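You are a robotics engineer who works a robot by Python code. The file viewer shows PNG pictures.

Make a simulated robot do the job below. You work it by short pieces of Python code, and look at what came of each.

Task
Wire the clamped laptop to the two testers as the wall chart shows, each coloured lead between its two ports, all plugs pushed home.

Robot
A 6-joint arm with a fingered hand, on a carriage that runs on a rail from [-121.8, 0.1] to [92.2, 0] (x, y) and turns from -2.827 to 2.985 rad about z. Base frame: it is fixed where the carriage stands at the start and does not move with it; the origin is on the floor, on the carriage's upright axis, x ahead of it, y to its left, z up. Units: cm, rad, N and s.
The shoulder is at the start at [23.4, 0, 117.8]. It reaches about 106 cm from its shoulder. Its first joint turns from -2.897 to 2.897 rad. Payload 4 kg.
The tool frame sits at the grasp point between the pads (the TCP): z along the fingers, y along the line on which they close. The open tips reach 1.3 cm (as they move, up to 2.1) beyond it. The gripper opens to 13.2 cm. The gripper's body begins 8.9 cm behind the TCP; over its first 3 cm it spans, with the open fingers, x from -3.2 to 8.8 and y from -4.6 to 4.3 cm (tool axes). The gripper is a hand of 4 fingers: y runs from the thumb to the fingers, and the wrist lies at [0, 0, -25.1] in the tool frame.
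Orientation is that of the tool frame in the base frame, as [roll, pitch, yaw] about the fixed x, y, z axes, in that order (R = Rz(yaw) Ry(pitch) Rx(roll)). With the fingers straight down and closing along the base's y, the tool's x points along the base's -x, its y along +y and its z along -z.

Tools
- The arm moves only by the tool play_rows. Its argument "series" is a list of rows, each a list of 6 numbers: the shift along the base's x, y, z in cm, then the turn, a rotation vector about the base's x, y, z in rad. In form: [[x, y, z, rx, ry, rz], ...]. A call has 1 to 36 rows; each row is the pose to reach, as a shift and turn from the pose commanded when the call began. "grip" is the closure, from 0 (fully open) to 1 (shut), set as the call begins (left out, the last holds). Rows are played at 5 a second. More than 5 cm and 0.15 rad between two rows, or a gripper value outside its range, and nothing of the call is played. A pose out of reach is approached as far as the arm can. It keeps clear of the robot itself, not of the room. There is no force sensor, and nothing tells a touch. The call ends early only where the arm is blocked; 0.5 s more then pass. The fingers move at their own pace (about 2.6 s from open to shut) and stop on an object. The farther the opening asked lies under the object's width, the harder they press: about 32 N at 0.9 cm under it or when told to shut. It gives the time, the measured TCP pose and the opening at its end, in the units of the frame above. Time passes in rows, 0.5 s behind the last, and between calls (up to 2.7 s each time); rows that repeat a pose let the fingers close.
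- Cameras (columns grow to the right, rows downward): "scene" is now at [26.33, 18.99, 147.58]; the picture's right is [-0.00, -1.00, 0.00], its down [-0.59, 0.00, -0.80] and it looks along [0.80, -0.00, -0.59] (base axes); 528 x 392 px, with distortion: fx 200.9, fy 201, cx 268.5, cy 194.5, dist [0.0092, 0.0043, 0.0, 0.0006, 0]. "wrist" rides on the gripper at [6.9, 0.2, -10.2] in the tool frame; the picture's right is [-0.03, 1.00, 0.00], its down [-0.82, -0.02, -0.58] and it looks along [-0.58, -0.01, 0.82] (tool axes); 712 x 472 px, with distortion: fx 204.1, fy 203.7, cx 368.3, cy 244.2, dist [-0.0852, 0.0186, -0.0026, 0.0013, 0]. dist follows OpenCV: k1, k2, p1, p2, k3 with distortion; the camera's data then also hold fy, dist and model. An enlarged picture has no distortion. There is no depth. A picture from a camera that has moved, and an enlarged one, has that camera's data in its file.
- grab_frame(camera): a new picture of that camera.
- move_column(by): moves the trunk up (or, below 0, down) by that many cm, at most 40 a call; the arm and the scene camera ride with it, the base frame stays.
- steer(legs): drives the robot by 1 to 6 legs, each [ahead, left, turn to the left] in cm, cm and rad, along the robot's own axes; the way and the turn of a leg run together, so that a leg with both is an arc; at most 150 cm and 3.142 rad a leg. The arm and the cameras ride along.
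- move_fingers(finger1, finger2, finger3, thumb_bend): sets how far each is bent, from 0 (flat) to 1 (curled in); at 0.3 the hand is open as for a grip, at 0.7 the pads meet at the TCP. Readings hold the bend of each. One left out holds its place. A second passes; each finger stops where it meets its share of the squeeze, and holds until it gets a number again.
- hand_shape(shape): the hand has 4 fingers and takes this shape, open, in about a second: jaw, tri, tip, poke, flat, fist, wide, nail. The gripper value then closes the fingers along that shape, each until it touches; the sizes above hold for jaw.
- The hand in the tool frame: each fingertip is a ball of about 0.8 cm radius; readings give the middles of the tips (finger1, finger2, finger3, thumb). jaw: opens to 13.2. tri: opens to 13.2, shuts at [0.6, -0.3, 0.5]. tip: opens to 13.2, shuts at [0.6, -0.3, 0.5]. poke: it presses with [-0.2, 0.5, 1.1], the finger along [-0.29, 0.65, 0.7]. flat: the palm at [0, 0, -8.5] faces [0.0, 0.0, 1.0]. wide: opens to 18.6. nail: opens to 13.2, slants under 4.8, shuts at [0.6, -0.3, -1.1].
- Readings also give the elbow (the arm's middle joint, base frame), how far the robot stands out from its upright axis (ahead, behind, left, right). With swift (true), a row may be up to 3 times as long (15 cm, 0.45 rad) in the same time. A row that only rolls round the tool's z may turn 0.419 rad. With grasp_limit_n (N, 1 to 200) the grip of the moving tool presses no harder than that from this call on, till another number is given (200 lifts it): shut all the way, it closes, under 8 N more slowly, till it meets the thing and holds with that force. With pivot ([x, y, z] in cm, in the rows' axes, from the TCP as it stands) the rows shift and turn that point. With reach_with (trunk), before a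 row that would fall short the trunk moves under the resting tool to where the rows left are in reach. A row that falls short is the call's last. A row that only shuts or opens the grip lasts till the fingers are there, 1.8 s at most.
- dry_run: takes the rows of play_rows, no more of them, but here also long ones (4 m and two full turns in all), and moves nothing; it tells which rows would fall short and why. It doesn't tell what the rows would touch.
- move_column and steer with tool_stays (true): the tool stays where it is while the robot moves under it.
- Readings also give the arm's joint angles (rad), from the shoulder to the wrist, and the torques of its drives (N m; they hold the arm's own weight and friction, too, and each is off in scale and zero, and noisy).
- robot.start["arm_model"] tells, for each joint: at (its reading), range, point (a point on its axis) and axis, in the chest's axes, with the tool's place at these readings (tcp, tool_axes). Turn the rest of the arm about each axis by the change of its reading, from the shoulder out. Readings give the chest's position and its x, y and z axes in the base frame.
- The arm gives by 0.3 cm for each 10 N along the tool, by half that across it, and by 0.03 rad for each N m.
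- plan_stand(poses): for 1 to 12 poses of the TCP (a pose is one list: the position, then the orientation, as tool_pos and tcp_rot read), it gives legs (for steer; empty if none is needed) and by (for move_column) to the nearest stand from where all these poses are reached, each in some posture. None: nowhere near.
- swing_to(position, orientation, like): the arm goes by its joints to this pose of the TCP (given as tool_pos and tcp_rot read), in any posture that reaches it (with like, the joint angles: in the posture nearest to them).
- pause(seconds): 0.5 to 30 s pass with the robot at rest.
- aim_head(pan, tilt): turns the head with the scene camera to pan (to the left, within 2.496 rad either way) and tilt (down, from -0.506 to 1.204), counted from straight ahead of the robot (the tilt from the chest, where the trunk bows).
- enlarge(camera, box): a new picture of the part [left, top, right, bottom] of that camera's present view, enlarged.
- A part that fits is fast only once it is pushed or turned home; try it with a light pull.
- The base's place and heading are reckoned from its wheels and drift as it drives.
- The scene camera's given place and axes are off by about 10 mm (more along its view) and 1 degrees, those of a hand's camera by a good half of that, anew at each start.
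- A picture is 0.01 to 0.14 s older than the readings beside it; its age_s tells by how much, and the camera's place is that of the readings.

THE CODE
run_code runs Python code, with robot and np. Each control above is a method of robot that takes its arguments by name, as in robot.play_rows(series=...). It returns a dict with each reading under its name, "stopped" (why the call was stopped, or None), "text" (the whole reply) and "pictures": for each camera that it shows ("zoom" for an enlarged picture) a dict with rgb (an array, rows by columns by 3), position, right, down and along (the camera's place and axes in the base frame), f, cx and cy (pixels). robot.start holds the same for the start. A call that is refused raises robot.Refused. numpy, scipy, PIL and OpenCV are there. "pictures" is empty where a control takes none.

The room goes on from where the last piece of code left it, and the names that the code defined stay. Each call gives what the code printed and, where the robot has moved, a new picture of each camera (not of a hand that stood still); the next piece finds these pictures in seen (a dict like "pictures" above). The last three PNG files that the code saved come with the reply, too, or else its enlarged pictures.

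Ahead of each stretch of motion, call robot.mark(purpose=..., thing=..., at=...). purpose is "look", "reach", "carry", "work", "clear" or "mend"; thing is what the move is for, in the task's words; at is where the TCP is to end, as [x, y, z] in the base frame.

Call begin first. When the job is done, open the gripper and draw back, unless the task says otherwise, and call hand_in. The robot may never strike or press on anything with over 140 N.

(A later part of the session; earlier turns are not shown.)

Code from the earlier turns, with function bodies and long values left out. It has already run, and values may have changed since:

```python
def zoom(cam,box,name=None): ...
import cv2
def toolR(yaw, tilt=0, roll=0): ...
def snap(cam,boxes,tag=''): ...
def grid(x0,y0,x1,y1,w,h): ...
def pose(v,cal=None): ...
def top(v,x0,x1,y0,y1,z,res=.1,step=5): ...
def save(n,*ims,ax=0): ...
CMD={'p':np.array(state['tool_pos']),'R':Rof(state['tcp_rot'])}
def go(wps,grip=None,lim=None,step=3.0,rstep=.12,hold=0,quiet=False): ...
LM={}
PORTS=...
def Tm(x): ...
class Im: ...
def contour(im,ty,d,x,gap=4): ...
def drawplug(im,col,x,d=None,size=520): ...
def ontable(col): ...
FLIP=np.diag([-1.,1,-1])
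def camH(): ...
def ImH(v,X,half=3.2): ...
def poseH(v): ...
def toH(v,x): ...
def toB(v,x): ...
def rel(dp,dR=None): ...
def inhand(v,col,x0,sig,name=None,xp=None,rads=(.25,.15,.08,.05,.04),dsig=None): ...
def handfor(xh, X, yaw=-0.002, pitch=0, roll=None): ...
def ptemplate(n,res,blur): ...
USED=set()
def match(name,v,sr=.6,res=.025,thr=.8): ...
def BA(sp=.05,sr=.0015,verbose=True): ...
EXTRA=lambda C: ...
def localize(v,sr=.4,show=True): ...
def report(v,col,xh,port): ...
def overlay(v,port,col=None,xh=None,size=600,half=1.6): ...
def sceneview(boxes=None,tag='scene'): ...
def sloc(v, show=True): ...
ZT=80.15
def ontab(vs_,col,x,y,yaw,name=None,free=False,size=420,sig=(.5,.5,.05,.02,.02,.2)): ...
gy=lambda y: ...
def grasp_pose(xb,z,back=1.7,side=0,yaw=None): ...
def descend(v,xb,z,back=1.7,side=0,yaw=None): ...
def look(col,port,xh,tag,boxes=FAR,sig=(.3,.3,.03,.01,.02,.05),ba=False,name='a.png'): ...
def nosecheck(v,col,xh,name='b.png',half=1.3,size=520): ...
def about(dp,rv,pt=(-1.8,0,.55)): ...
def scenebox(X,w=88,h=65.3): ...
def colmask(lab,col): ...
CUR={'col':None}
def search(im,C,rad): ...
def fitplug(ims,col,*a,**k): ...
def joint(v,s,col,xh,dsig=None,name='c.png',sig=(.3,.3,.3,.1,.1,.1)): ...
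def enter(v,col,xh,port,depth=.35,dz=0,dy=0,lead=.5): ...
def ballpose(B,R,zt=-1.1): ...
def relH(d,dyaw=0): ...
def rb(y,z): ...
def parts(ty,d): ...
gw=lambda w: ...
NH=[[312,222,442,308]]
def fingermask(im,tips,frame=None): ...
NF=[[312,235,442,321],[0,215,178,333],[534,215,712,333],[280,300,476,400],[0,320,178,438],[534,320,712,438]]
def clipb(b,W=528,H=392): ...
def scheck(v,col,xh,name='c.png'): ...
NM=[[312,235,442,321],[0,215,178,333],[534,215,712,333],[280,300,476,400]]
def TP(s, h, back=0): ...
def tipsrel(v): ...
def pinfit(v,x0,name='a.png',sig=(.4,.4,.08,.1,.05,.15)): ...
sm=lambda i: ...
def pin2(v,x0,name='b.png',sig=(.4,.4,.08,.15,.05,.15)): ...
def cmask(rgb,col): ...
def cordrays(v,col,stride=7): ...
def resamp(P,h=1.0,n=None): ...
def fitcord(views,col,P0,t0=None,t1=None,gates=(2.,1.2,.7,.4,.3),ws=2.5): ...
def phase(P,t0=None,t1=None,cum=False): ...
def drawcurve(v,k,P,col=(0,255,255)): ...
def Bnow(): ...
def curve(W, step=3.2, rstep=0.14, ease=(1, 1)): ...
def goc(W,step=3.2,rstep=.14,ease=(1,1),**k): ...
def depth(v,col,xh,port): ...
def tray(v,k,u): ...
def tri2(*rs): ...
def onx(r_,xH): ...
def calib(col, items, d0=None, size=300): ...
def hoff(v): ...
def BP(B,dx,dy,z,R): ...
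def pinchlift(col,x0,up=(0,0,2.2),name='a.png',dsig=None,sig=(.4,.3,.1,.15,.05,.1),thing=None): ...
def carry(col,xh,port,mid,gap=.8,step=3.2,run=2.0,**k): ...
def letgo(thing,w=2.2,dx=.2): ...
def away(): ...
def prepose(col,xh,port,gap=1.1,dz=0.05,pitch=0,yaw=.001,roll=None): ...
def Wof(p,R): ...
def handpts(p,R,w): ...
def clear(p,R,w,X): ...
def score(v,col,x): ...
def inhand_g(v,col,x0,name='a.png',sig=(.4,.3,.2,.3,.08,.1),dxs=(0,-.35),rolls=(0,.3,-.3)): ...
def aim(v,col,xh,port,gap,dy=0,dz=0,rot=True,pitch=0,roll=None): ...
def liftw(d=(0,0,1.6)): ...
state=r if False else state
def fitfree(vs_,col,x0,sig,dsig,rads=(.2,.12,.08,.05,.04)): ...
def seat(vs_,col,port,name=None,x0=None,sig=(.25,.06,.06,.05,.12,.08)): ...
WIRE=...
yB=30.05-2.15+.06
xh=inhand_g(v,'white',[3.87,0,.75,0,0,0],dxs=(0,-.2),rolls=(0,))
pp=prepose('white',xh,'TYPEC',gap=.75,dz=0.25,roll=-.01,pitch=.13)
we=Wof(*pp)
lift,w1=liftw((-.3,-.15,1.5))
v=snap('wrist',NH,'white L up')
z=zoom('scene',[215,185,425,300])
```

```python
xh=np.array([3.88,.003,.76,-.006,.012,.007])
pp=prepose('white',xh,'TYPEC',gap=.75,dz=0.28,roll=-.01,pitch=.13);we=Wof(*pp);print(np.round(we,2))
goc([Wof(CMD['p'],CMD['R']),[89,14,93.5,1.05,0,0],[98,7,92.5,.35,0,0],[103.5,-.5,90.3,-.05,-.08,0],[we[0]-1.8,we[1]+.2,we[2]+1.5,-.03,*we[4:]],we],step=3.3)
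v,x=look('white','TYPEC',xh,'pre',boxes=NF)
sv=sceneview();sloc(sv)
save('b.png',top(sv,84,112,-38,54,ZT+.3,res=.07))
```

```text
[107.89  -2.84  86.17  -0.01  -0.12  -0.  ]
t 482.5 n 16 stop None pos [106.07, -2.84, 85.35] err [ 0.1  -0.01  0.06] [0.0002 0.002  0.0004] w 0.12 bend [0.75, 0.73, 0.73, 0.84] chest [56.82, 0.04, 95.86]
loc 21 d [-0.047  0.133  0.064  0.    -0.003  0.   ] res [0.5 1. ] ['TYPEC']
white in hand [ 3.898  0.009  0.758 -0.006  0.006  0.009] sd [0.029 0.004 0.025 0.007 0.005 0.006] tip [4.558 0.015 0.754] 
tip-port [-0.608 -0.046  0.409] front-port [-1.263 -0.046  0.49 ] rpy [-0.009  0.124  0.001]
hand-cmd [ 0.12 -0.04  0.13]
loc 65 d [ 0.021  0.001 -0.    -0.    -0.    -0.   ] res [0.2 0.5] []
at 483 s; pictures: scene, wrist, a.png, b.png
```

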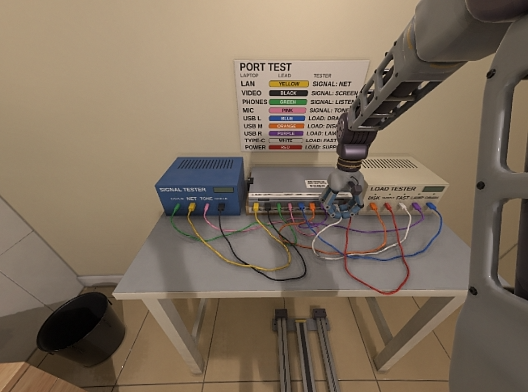

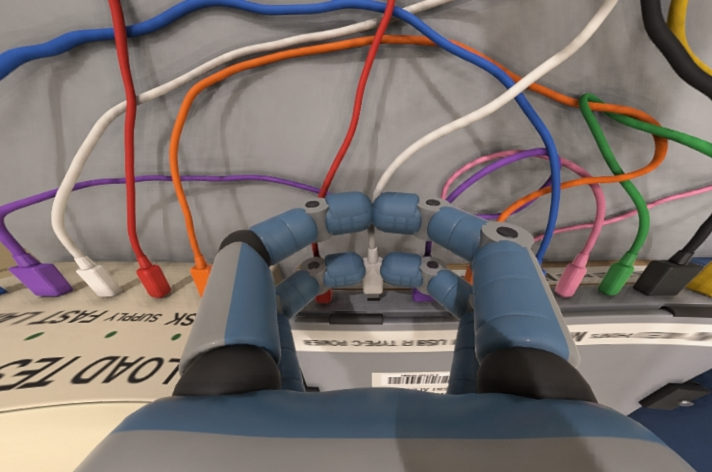

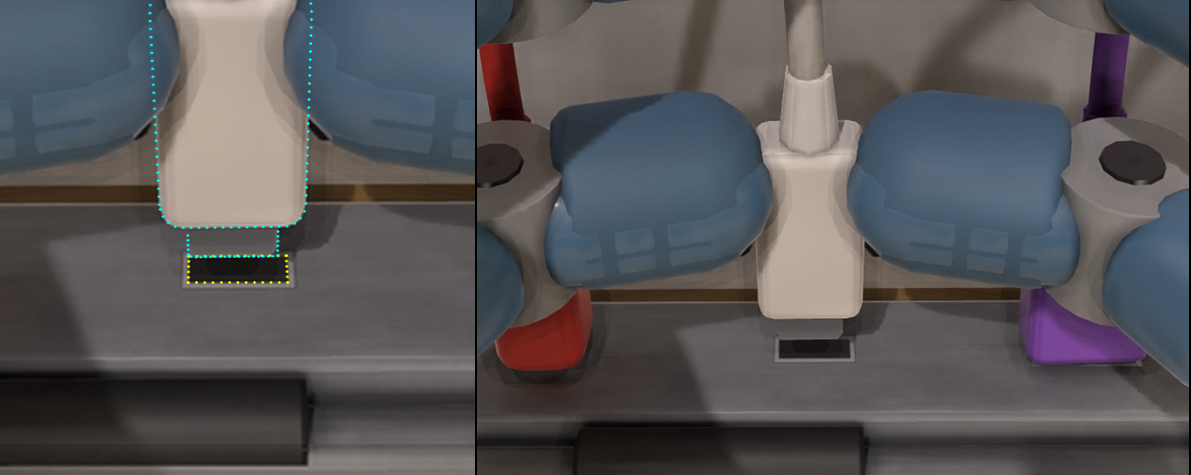

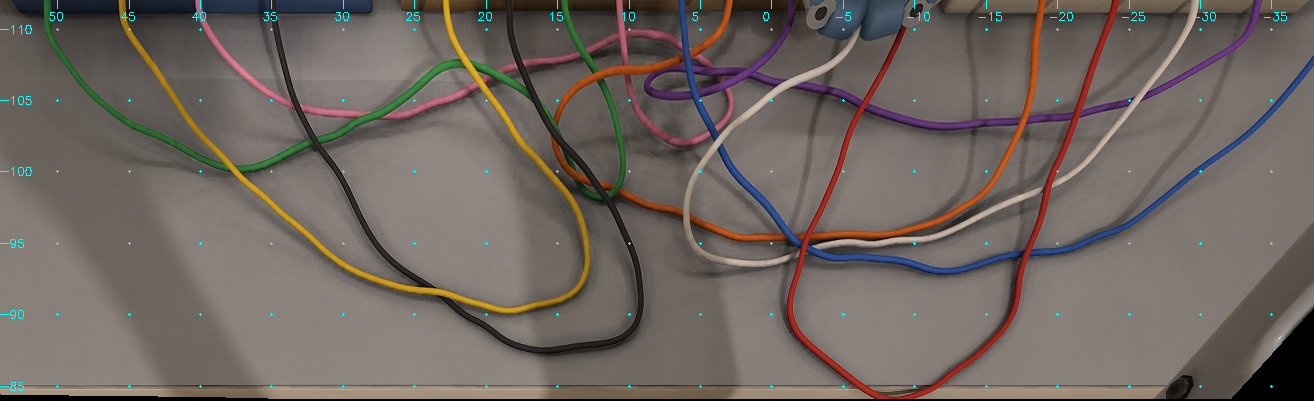

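```python
xh=x
robot.mark(purpose='work',thing='white lead plug into TYPE-C',at=(CMD['p']+[1.3,.05,-.45]).tolist())
w=aim(v,'white',xh,'TYPEC',.13,dy=0,dz=0.04,pitch=.145,roll=0); print(w[0]-CMD['p'])
go([w+(.3,)])
v,x=look('white','TYPEC',xh,'mouth',boxes=NM)
```

```text
[ 0.47453963  0.05187864 -0.26992626]
t 483.2 n 2 stop None pos [106.28, -2.82, 84.97] err [-0.16 -0.04 -0.05] [-0.0015 -0.0054 -0.0015] w 0.12 bend [0.75, 0.73, 0.73, 0.84] chest [56.81, 0.04, 95.86]
loc 11 d [-0.039  0.006  0.021  0.    -0.002 -0.001] res [0.4 0.8] ['TYPEC']
white in hand [ 3.892  0.02   0.757 -0.009  0.003  0.009] sd [0.029 0.004 0.025 0.008 0.005 0.007] tip [4.552 0.026 0.755] 
tip-port [-0.328 -0.043  0.082] front-port [-0.982 -0.043  0.171] rpy [-0.005  0.135 -0.   ]
hand-cmd [-0.07 -0.09  0.14]
at 483 s; pictures: scene, wrist, a.png
```

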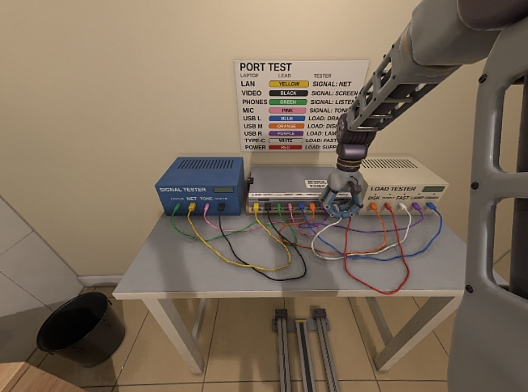

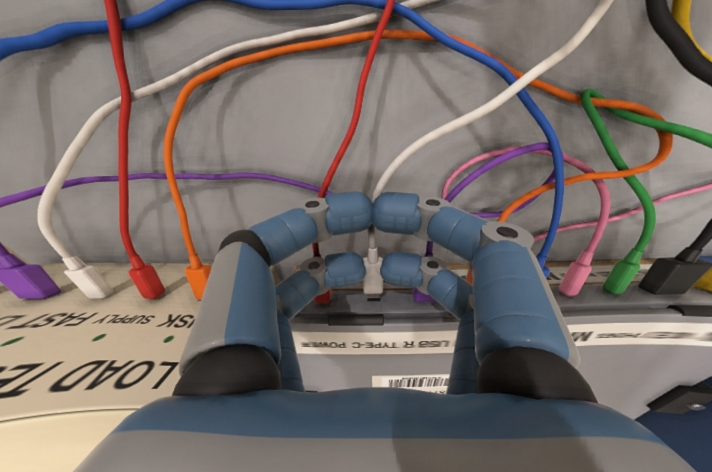

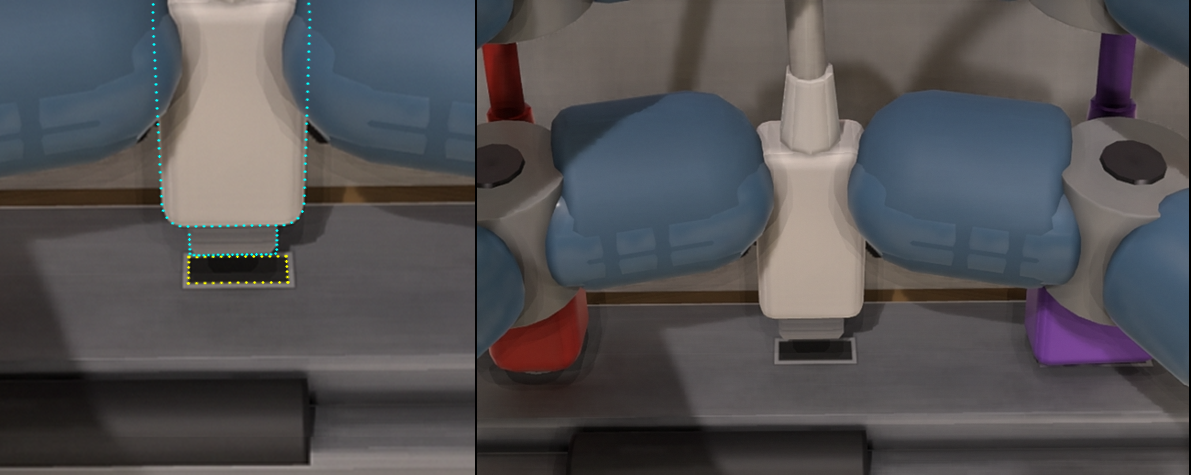

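```python
xh=x
go([rel([.27,.04,-.07])+(.3,)])
v,x=look('white','TYPEC',xh,'mouth',boxes=NM)
```

```text
t 483.7 n 1 stop None pos [106.62, -2.69, 85.1] err [-0.09  0.05  0.15] [-0.0025 -0.0054 -0.0034] w 0.12 bend [0.75, 0.73, 0.73, 0.84] chest [56.81, 0.04, 95.86]
loc 10 d [ 0.083 -0.081 -0.044  0.001 -0.002 -0.001] res [0.4 0.7] []
white in hand [ 3.895  0.002  0.759 -0.008  0.011  0.006] sd [0.029 0.003 0.025 0.008 0.005 0.007] tip [4.555 0.006 0.751] 
tip-port [-0.077 -0.006  0.079] front-port [-0.73  -0.003  0.174] rpy [-0.006  0.144 -0.004]
hand-cmd [-0.09 -0.07  0.21]
at 484 s; pictures: scene, wrist, a.png
```

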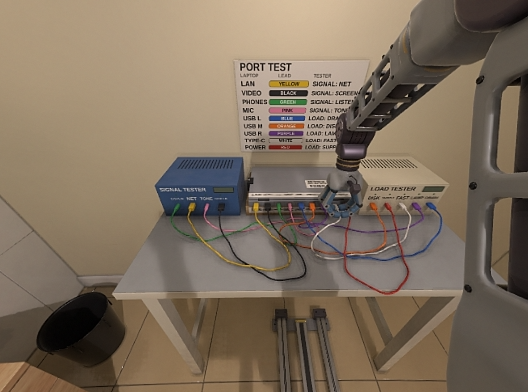

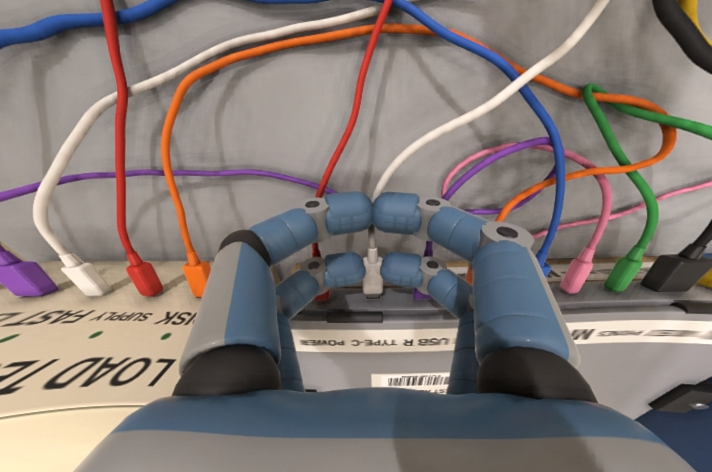

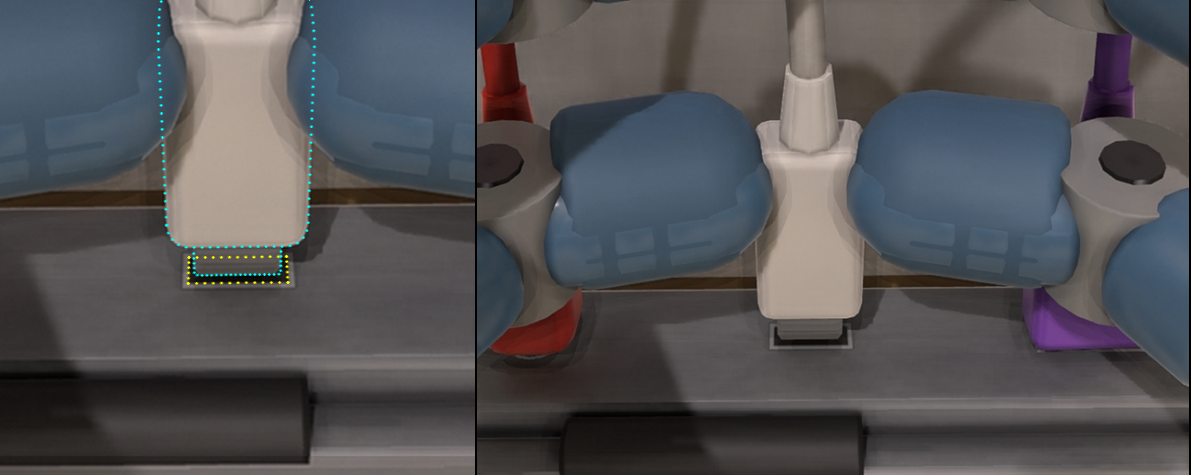

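```python
xh=x
CUR['nonose']=True
go([rel([.04,0,-.1])+(.3,),rel([.24,0,-.13])+(.3,),rel([.45,0,-.15])+(.3,)])
v,x=look('white','TYPEC',xh,'in',boxes=NM);print(depth(v,'white',x,'TYPEC'),state['joint torques'])
```

```text
t 484.7 n 3 stop None pos [106.71, -2.78, 84.87] err [-0.45 -0.04  0.07] [-0.0046 -0.0064 -0.0051] w 0.12 bend [0.75, 0.73, 0.73, 0.84] chest [56.7, 0.13, 96.03]
loc 9 d [-0.055  0.051  0.041 -0.001 -0.001  0.001] res [0.2 0.4] []
white in hand [ 3.93  -0.012  0.774 -0.008  0.016 -0.004] sd [0.03  0.007 0.025 0.008 0.017 0.011] tip [ 4.59  -0.014  0.763] 
tip-port [ 0.173  0.04  -0.028] front-port [-0.48   0.049  0.068] rpy [-0.007  0.146 -0.014]
hand-cmd [-0.32 -0.    0.23]
-0.405 [-1.21, -17.65, 0.09, -9.47, 0.26, -2.49, -0.2]
at 485 s; pictures: scene, wrist, a.png
```

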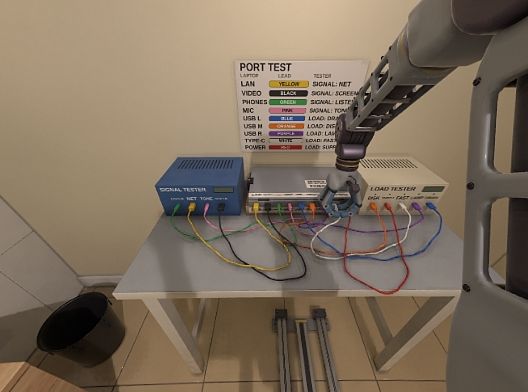

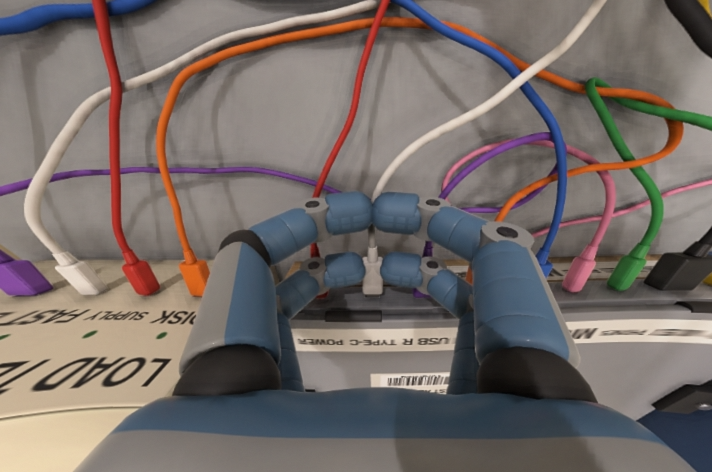

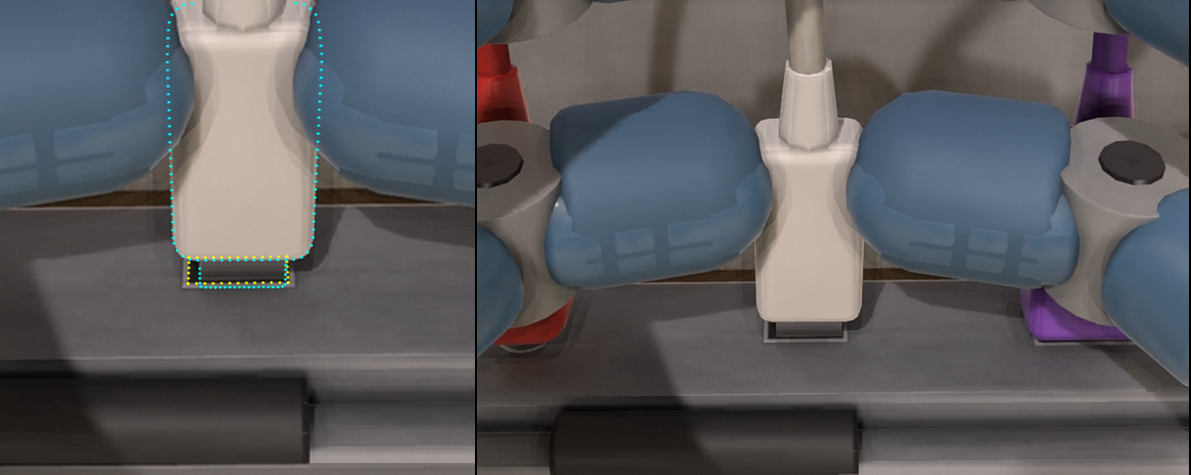

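```python
xh=x
go([rel([.45,-.04,0])+(.3,),rel([.9,-.05,-.02])+(.3,)],grip=1.0,lim=32,hold=1)
v,x=look('white','TYPEC',xh,'push',boxes=NM);print(depth(v,'white',xh,'TYPEC'),depth(v,'white',x,'TYPEC'),state['joint torques'])
```

```text
t 485.8 n 5 stop None pos [107.33, -2.77, 85.03] err [-0.73  0.02  0.25] [-0.0066 -0.0054 -0.0038] w 0.0 bend [0.76, 0.74, 0.73, 0.84] chest [56.68, 0.13, 96.05]
loc 8 d [ 0.001  0.042  0.014 -0.001 -0.    -0.001] res [0.2 0.2] []
white in hand [ 3.856 -0.018  0.784 -0.008  0.018  0.006] sd [0.031 0.007 0.026 0.009 0.02  0.015] tip [ 4.516 -0.014  0.772] 
tip-port [ 0.62   0.015 -0.049] front-port [-0.032  0.018  0.051] rpy [-0.006  0.151 -0.004]
hand-cmd [-0.71  0.02  0.23]
0.074 0.024 [-1.66, -18.02, 0.08, -11.81, 0.08, -4.79, -0.19]
at 486 s; pictures: scene, wrist, a.png
```

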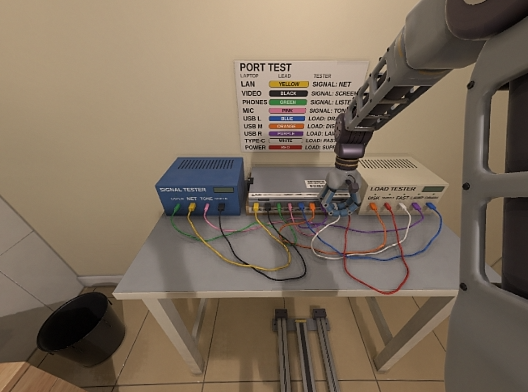

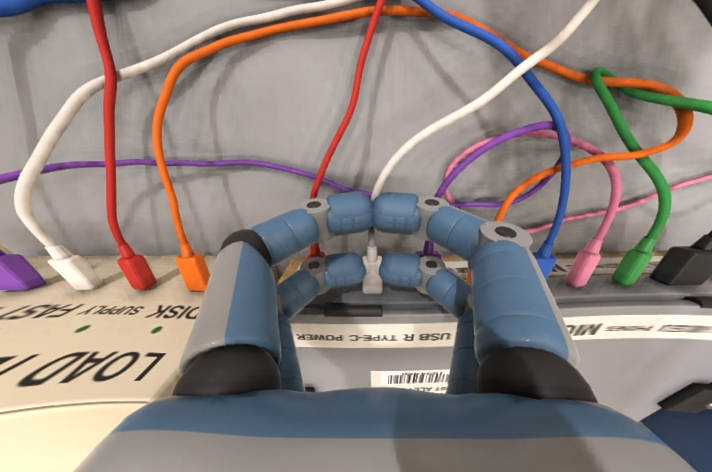

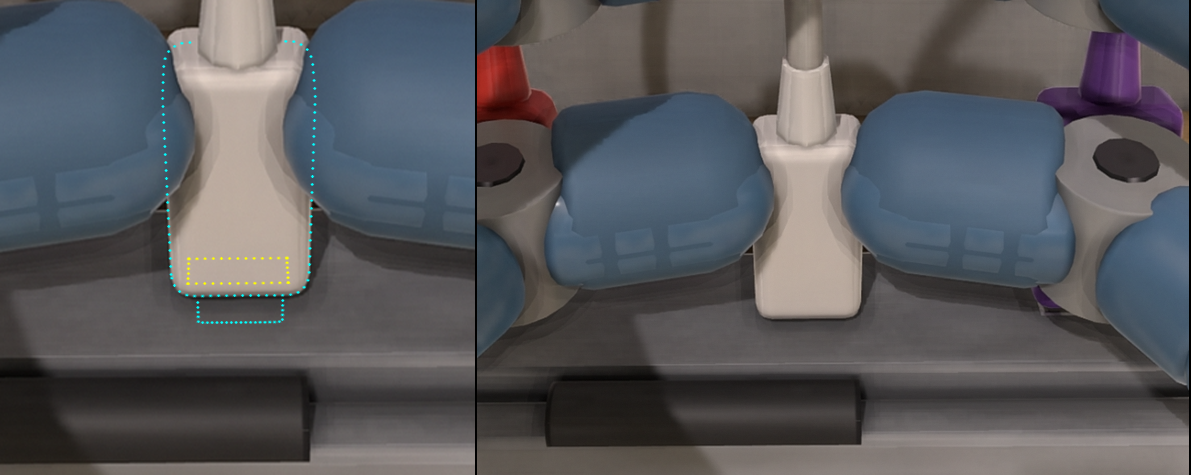

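```python
xh=x
go([rel([-.9,0,0.05])+(.5,)])
v,x=look('white','TYPEC',xh,'pull',boxes=NM);print(depth(v,'white',x,'TYPEC'),state['joint torques'])
```

```text
t 486.5 n 2 stop None pos [107.32, -2.77, 85.03] err [0.16 0.02 0.2 ] [-0.0045 -0.0134 -0.0022] w 0.0 bend [0.76, 0.74, 0.73, 0.84] chest [56.76, 0.22, 96.12]
loc 9 d [ 0.068  0.049 -0.089 -0.001  0.     0.001] res [0.2 0.7] []
white in hand [ 3.88  -0.019  0.786 -0.006  0.018  0.004] sd [0.03  0.007 0.026 0.009 0.02  0.015] tip [ 4.54  -0.017  0.774] 
tip-port [ 0.59   0.009 -0.026] front-port [-0.064  0.012  0.069] rpy [-0.006  0.143 -0.005]
hand-cmd [0.14 0.01 0.16]
0.012 [-0.89, -18.27, 0.34, -4.1, 0.07, 0.6, -0.14]
at 487 s; pictures: scene, wrist, a.png
```

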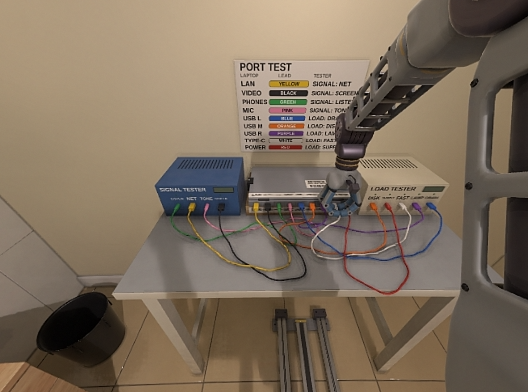

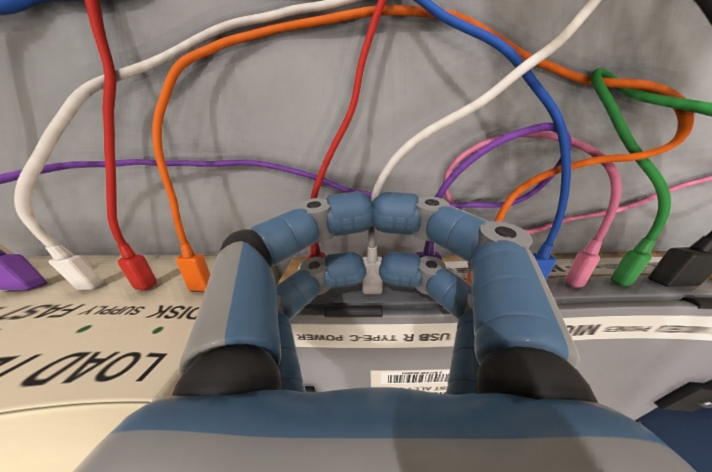

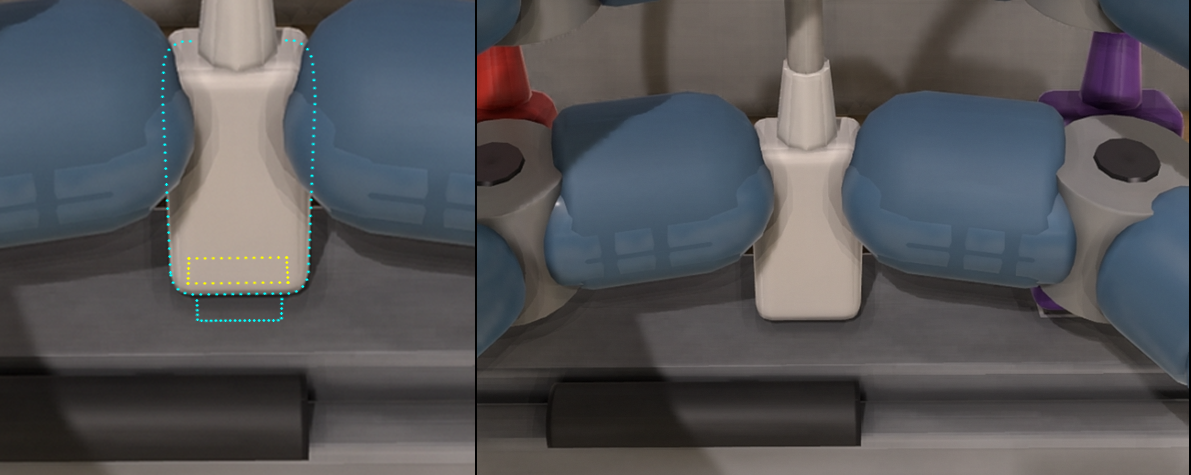

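```python
USED.add('TYPEC');CUR['nonose']=False
robot.mark(purpose='clear',thing='white lead plug in TYPE-C',at=(CMD['p']+[-.5,0,3]).tolist())
go([rel([.25,0,.08])],grip=gw(1.5),hold=2)
robot.mark(purpose='look',thing='seating of all plugs',at=[116.9,5,96.4])
w0=Wof(CMD['p'],CMD['R'])
goc([w0,[w0[0]-.2,w0[1],w0[2]+2.2,*w0[3:]],[111.5,0,93.5,0,-.06,0],[118.7,5,97.5,0,0,0]],step=3.5)
z=seen['wrist'] if False else None
v=snap('wrist',grid(0,40,712,180,118,78)+[[280,300,476,400],[0,300,178,418],[534,300,712,418]],'from above');localize(v)
print(pose(v)[0])
rows_=[]
for y0,y1 in((28,51),(2,25),(-18,5),(-37,-14)):
    rows_.append(top(v,107,112.5,y0,y1,85.7,res=.0145,step=0))
save('a.png',*rows_)
```

```text
t 487.8 n 3 stop None pos [107.35, -2.79, 85.08] err [-0.06  0.    0.17] [-0.0014 -0.0004 -0.0015] w 1.61 bend [0.71, 0.71, 0.71, 0.55] chest [56.73, 0.22, 96.12]
t 489.9 n 8 stop None pos [116.93, 5.14, 96.21] err [ 0.03  0.14 -0.19] [-0.0016  0.008  -0.0006] w 1.61 bend [0.71, 0.71, 0.71, 0.55] chest [56.73, 0.22, 96.12]
no marks
[110.42060988   5.11051287 106.48090982]
at 490 s; pictures: scene, wrist, a.png
```

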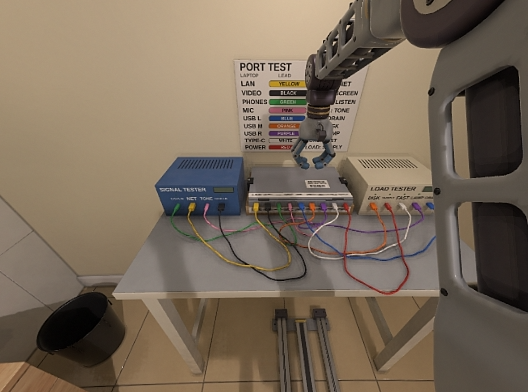

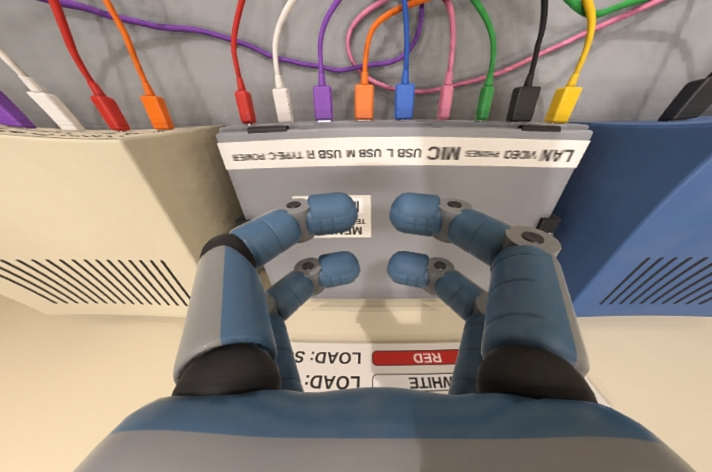

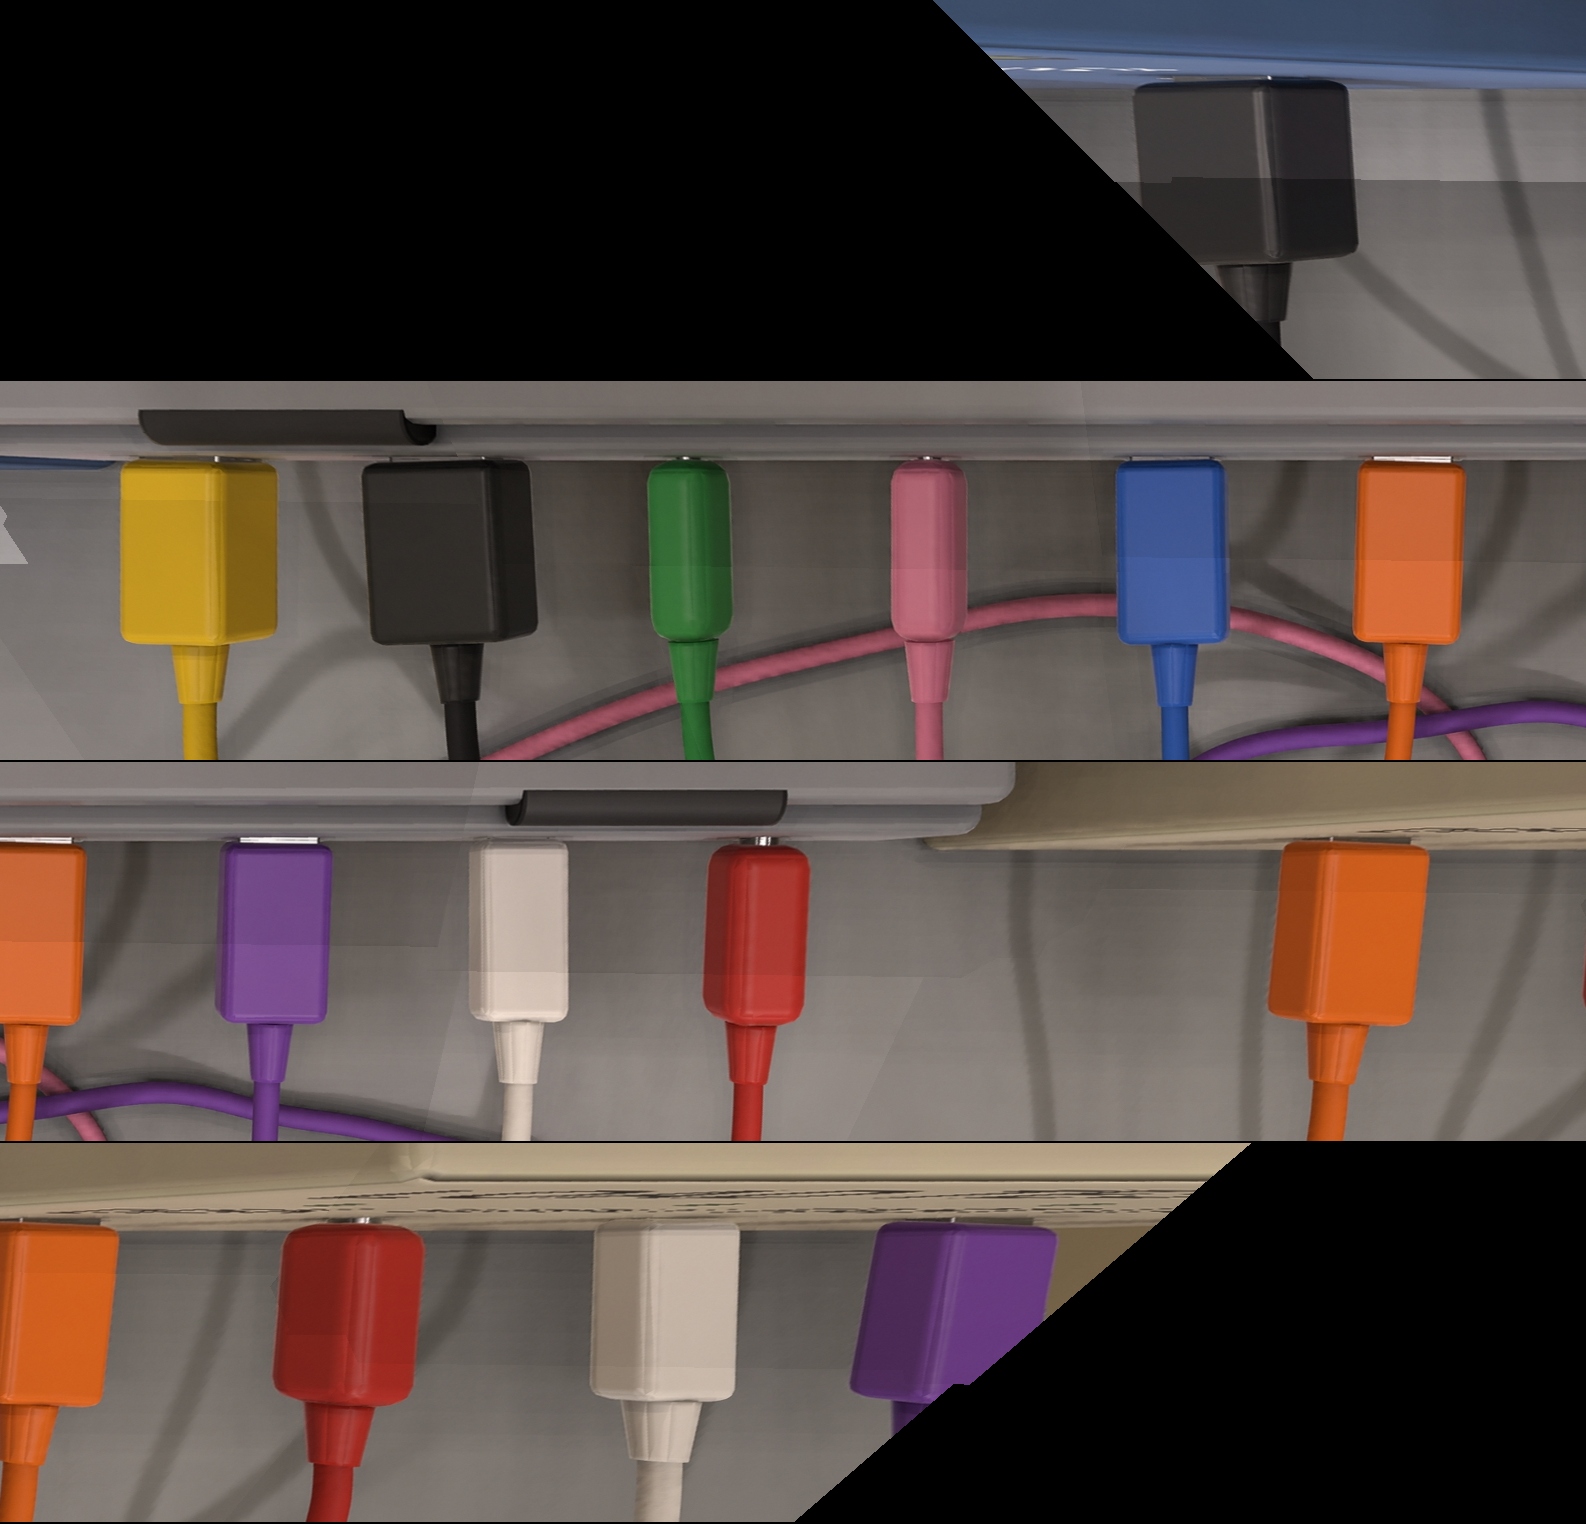

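```python
names=['SCREEN','LAN','VIDEO','PHONES','MIC','USBL','USBM','USBR','TYPEC','POWER','DISK','SUPPLY','FAST','LAMP']
def wpx(X):
    p,R=v['pos'],v['R'];c=(np.array(X)-p)@R
    u,_=cv2.projectPoints(c[None].astype(float),np.zeros(3),np.zeros(3),np.array([[204.1,0,368.3],[0,203.7,244.2],[0,0,1]]),np.array([-0.0852,0.0186,-0.0026,0.0013,0]));return u.ravel()
bx=[]
for n in names:
    u=wpx(LM[n]['X']+[-1.2,0,0]);u[0]=np.clip(u[0],40,672);bx.append([u[0]-40,u[1]-30,u[0]+40,u[1]+30])
va=snap('wrist',bx,'gaps');va['d']=np.zeros(6)
ims=[]
for n in names:
    y=LM[n]['X'][1];im=top(va,110.6,111.8,y-1.3,y+1.3,85.45,res=.007,step=0);cv2.putText(im,n,(5,165),0,.6,(0,255,255),2);ims.append(im)
ims=[cv2.resize(i,(371,171)) for i in ims]+[np.zeros((171,371,3),np.uint8)]*2
save('a.png',*[np.concatenate(ims[k:k+4],1) for k in range(0,16,4)])
sv=sceneview();sloc(sv)
res={}
for n in PORTS:
    try: xx,_=seat([sv],WIRE[n],n,sig=(.25,.03,.03,.05,.12,.08));res[n]=xx
    except Exception as ex: print(n,ex)
```

```text
loc 66 d [ 0.015 -0.001 -0.008  0.    -0.    -0.   ] res [0.2 0.6] []
LISTEN front-port [-0.03  0.01  0.  ] rpy [ 0.01  -0.032 -0.029] sd [0.04 0.02 0.03 0.04 0.02 0.01]
NET front-port [ 0.07 -0.    0.  ] rpy [-0.023 -0.063 -0.029] sd [0.04 0.02 0.03 0.02 0.01 0.01]
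TONE front-port [-0.04  0.01  0.  ] rpy [0.004 0.013 0.022] sd [0.05 0.02 0.03 0.04 0.03 0.01]
SCREEN front-port [-0.08 -0.   -0.  ] rpy [ 0.005 -0.032  0.028] sd [0.05 0.03 0.03 0.03 0.01 0.01]
LAN front-port [-0.01  0.01  0.  ] rpy [-0.003 -0.073 -0.035] sd [0.05 0.01 0.03 0.02 0.02 0.01]
VIDEO front-port [-0.08 -0.01 -0.  ] rpy [ 0.007 -0.036  0.038] sd [0.05 0.01 0.03 0.01 0.01 0.01]
PHONES front-port [-0.06 -0.01 -0.  ] rpy [-0.008 -0.005  0.01 ] sd [0.06 0.02 0.03 0.04 0.06 0.01]
MIC front-port [-0.03  0.01 -0.  ] rpy [-0.028 -0.029 -0.007] sd [0.05 0.01 0.03 0.03 0.02 0.01]
USBL front-port [-0.04 -0.01  0.  ] rpy [0.007 0.073 0.031] sd [0.04 0.02 0.03 0.02 0.01 0.01]
USBM front-port [-0.08  0.03 -0.01] rpy [-0.006 -0.061 -0.04 ] sd [0.04 0.01 0.03 0.02 0.01 0.01]
USBR front-port [-0.06  0.01 -0.01] rpy [ 0.004 -0.119 -0.013] sd [0.04 0.02 0.03 0.02 0.01 0.01]
TYPEC front-port [ 0.06  0.   -0.  ] rpy [0.015 0.009 0.007] sd [0.04 0.02 0.03 0.03 0.02 0.01]
POWER front-port [-0.13  0.   -0.  ] rpy [-0.021 -0.091 -0.008] sd [0.04 0.02 0.03 0.04 0.02 0.01]
DISK front-port [-0.12  0.02 -0.02] rpy [ 0.001 -0.048 -0.047] sd [0.03 0.02 0.02 0.03 0.01 0.01]
SUPPLY front-port [-0.07  0.   -0.01] rpy [ 0.008 -0.039 -0.054] sd [0.04 0.02 0.02 0.04 0.01 0.01]
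FAST front-port [ 0.01 -0.01  0.01] rpy [-0.004 -0.031  0.016] sd [0.03 0.02 0.02 0.03 0.01 0.01]
LAMP front-port [-0.1   0.01 -0.02] rpy [ 0.059 -0.105 -0.032] sd [0.04 0.02 0.02 0.03 0.02 0.02]
DRAIN front-port [-0.02  0.01 -0.02] rpy [ 0.005 -0.012 -0.028] sd [0.03 0.03 0.02 0.03 0.01 0.04]
at 490 s; pictures: a.png
```

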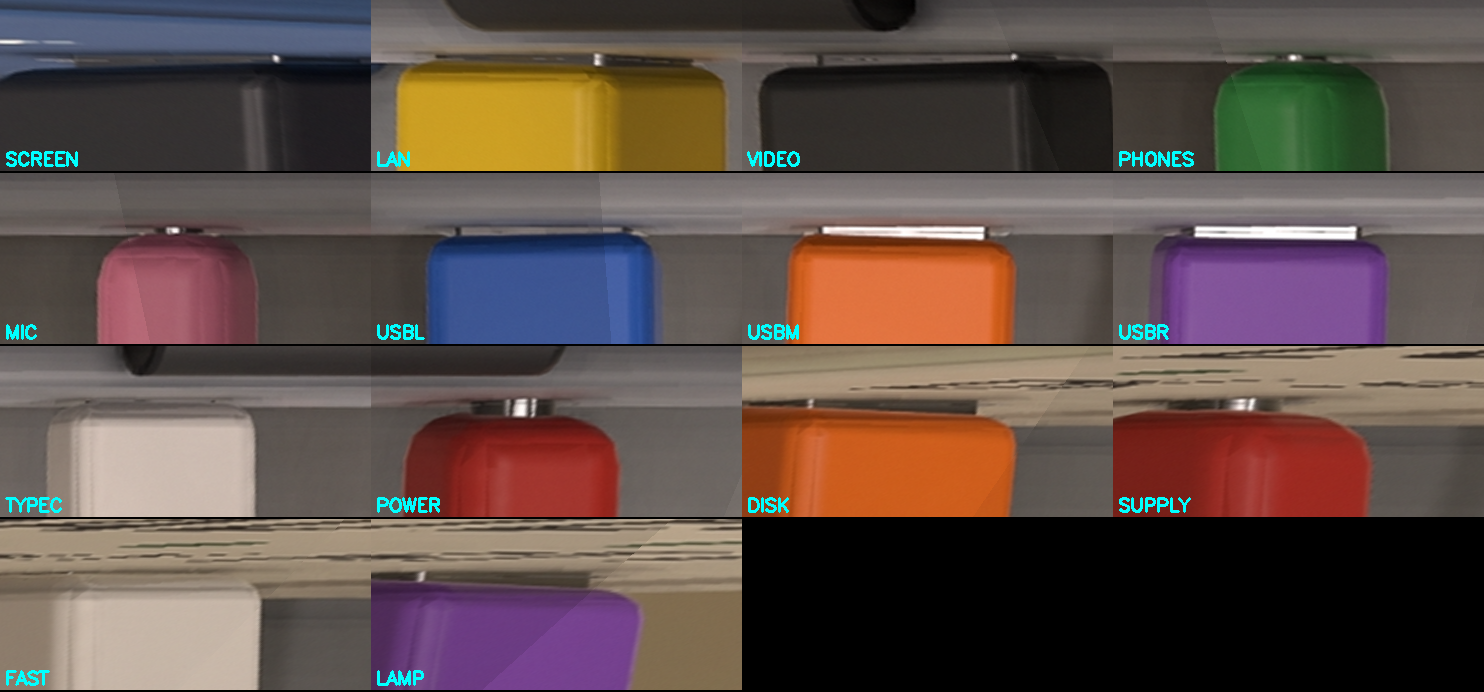

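```python
robot.mark(purpose='reach',thing='orange lead plug in USB M',at=[105.1,4.35,85.9])
r=robot.hand_shape(shape='jaw');print(r['tool_pos'],r['fingertips'])
def JW(port,dx,dz,dy=0,lean=.1):
    # waypoint for the jaw shape: front tips' middle at port+[dx,dy,dz]
    R=toolR(0,-lean,0);p=LM[port]['X']+[dx,dy,dz]-R@np.array([-1.8,0,.5]);return Wof(p,R)
def tipsat(v,port):
    p,R=poseH(v);t=np.array(v['tips']);m=(t[1]+t[2])/2;return (p+R@FLIP@m-LM[port]['X']).round(2)
goc([Wof(CMD['p'],CMD['R']),JW('USBM',1.5,9.5,.3,.03),JW('USBM',-3.6,5.5,.1,.08),JW('USBM',-4.45,2.2,.1)],step=1.9,grip=gw(.8))
v=snap('wrist',NM,'USBM above');localize(v);print(tipsat(v,'USBM'),state['fingertips'],hoff(v))
save('b.png',zoom('wrist',[300,205,450,305])['rgb'])
```

```text
[116.92, 5.12, 96.22] [[1.75, 7.29, 0.44], [-1.75, 7.22, 0.55], [-1.8, -7.21, 0.66], [1.78, -7.27, 0.5]]
t 493.8 n 11 stop None pos [104.99, 4.47, 88.1] err [-0.15  0.02  0.  ] [-0.0016  0.003  -0.0034] w 0.91 bend [0.72, 0.71, 0.71, 0.67] chest [56.73, 0.22, 96.12]
loc 14 d [-0.025  0.018  0.004 -0.     0.001  0.001] res [0.2 0.7] []
[-4.45  0.16  2.45] [[1.77, 0.47, 0.25], [-1.85, 0.72, 0.27], [-1.84, -0.65, 0.36], [1.74, -0.91, 0.33]] [ 0.05957225 -0.03390649  0.        ]
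at 494 s; pictures: scene, wrist, b.png
```

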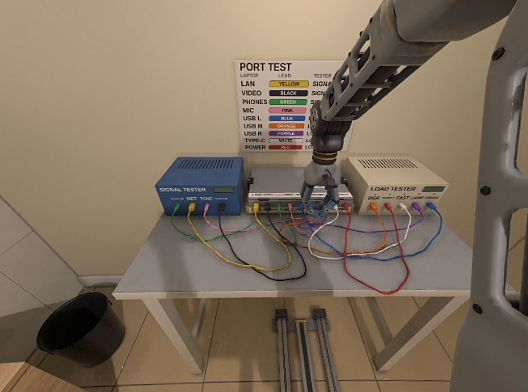

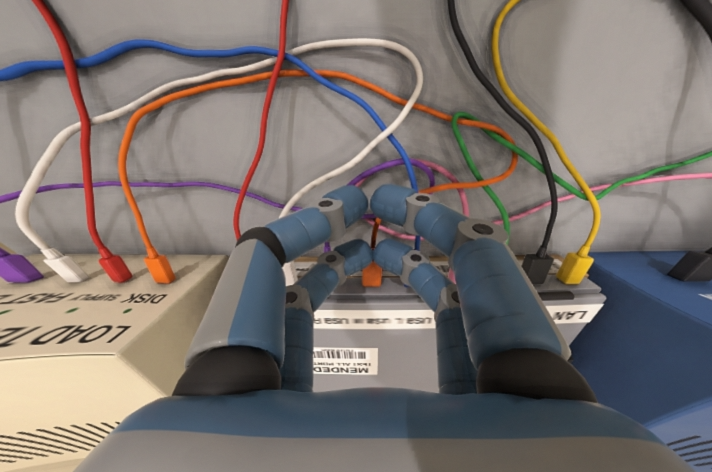

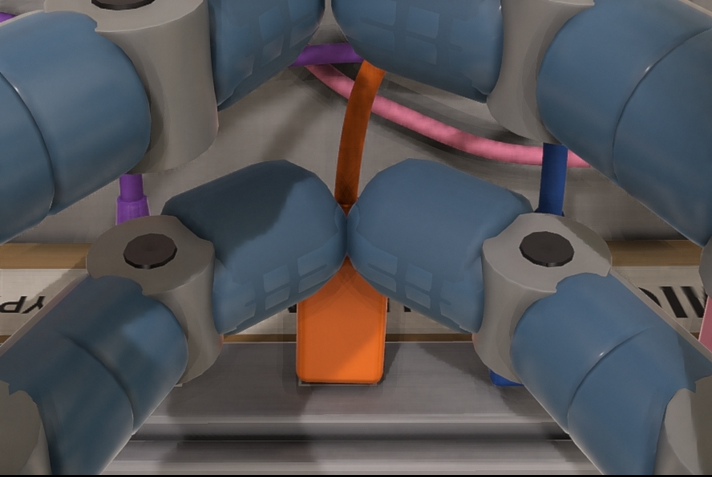

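```python
go([rel([0,-.12,-.6])],grip=gw(1.6),hold=2)
v=snap('wrist',NM,'USBM above');localize(v);print(tipsat(v,'USBM'),state['fingertips'],hoff(v))
save('b.png',zoom('wrist',[300,205,450,305])['rgb'])
```

```text
t 494.6 n 3 stop None pos [105.06, 4.35, 87.5] err [-0.08  0.02  0.  ] [-0.0016  0.     -0.0014] w 1.59 bend [0.65, 0.65, 0.65, 0.65] chest [56.73, 0.22, 96.12]
loc 15 d [-0.11   0.034 -0.019 -0.001  0.     0.   ] res [0.3 0.4] []
[-4.47  0.03  1.67] [[1.79, 1.66, 0.48], [-1.82, 1.57, 0.46], [-1.82, -1.57, 0.52], [1.8, -1.58, 0.54]] [ 0.03685574 -0.05892191  0.        ]
at 495 s; pictures: scene, wrist, b.png
```

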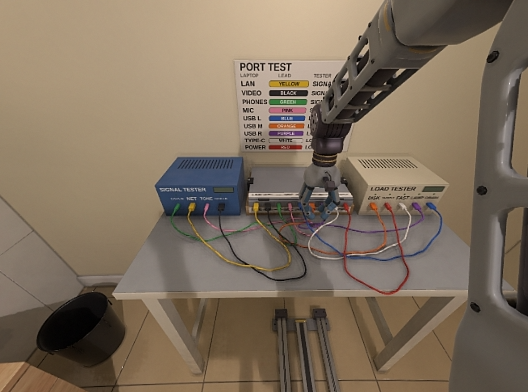

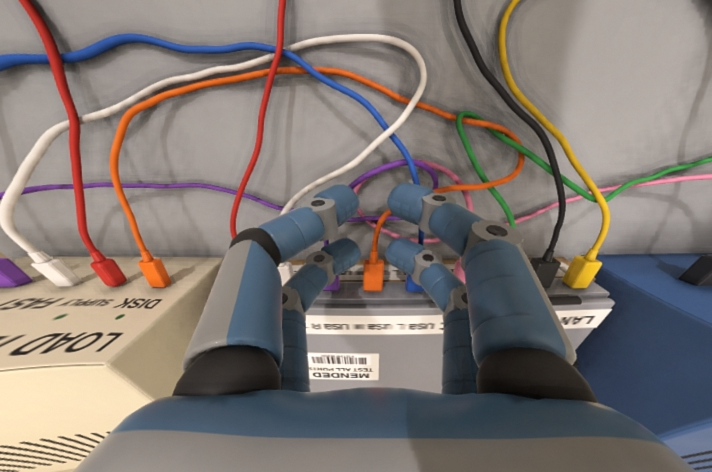

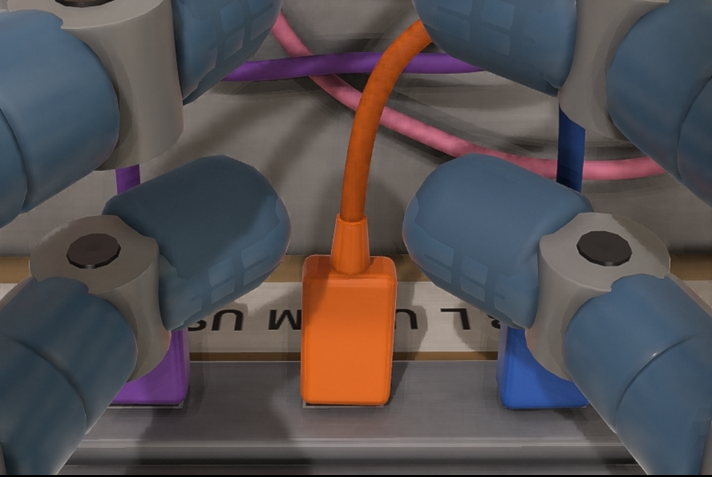

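```python
goc([Wof(CMD['p'],CMD['R']),JW('USBM',-4.3,.7,.08),JW('USBM',-4.2,-.12,.08)],step=1.0,grip=gw(.9))
v=snap('wrist',NM,'USBM behind');localize(v);print(tipsat(v,'USBM'),state['fingertips'],hoff(v))
save('b.png',zoom('wrist',[300,205,450,305])['rgb'])
```

```text
t 495.8 n 4 stop None pos [105.36, 4.38, 85.72] err [-0.03 -0.05 -0.06] [-0.0016  0.001  -0.0004] w 0.87 bend [0.68, 0.67, 0.66, 0.67] chest [56.73, 0.22, 96.12]
loc 10 d [-0.006 -0.    -0.055 -0.001 -0.001 -0.   ] res [0.2 0.5] []
[-4.28  0.08 -0.17] [[1.83, 1.25, 0.45], [-1.81, 1.3, 0.55], [-1.77, -1.37, 0.63], [1.81, -1.18, 0.47]] [ 0.06264414 -0.0409322   0.        ]
at 496 s; pictures: scene, wrist, b.png
```

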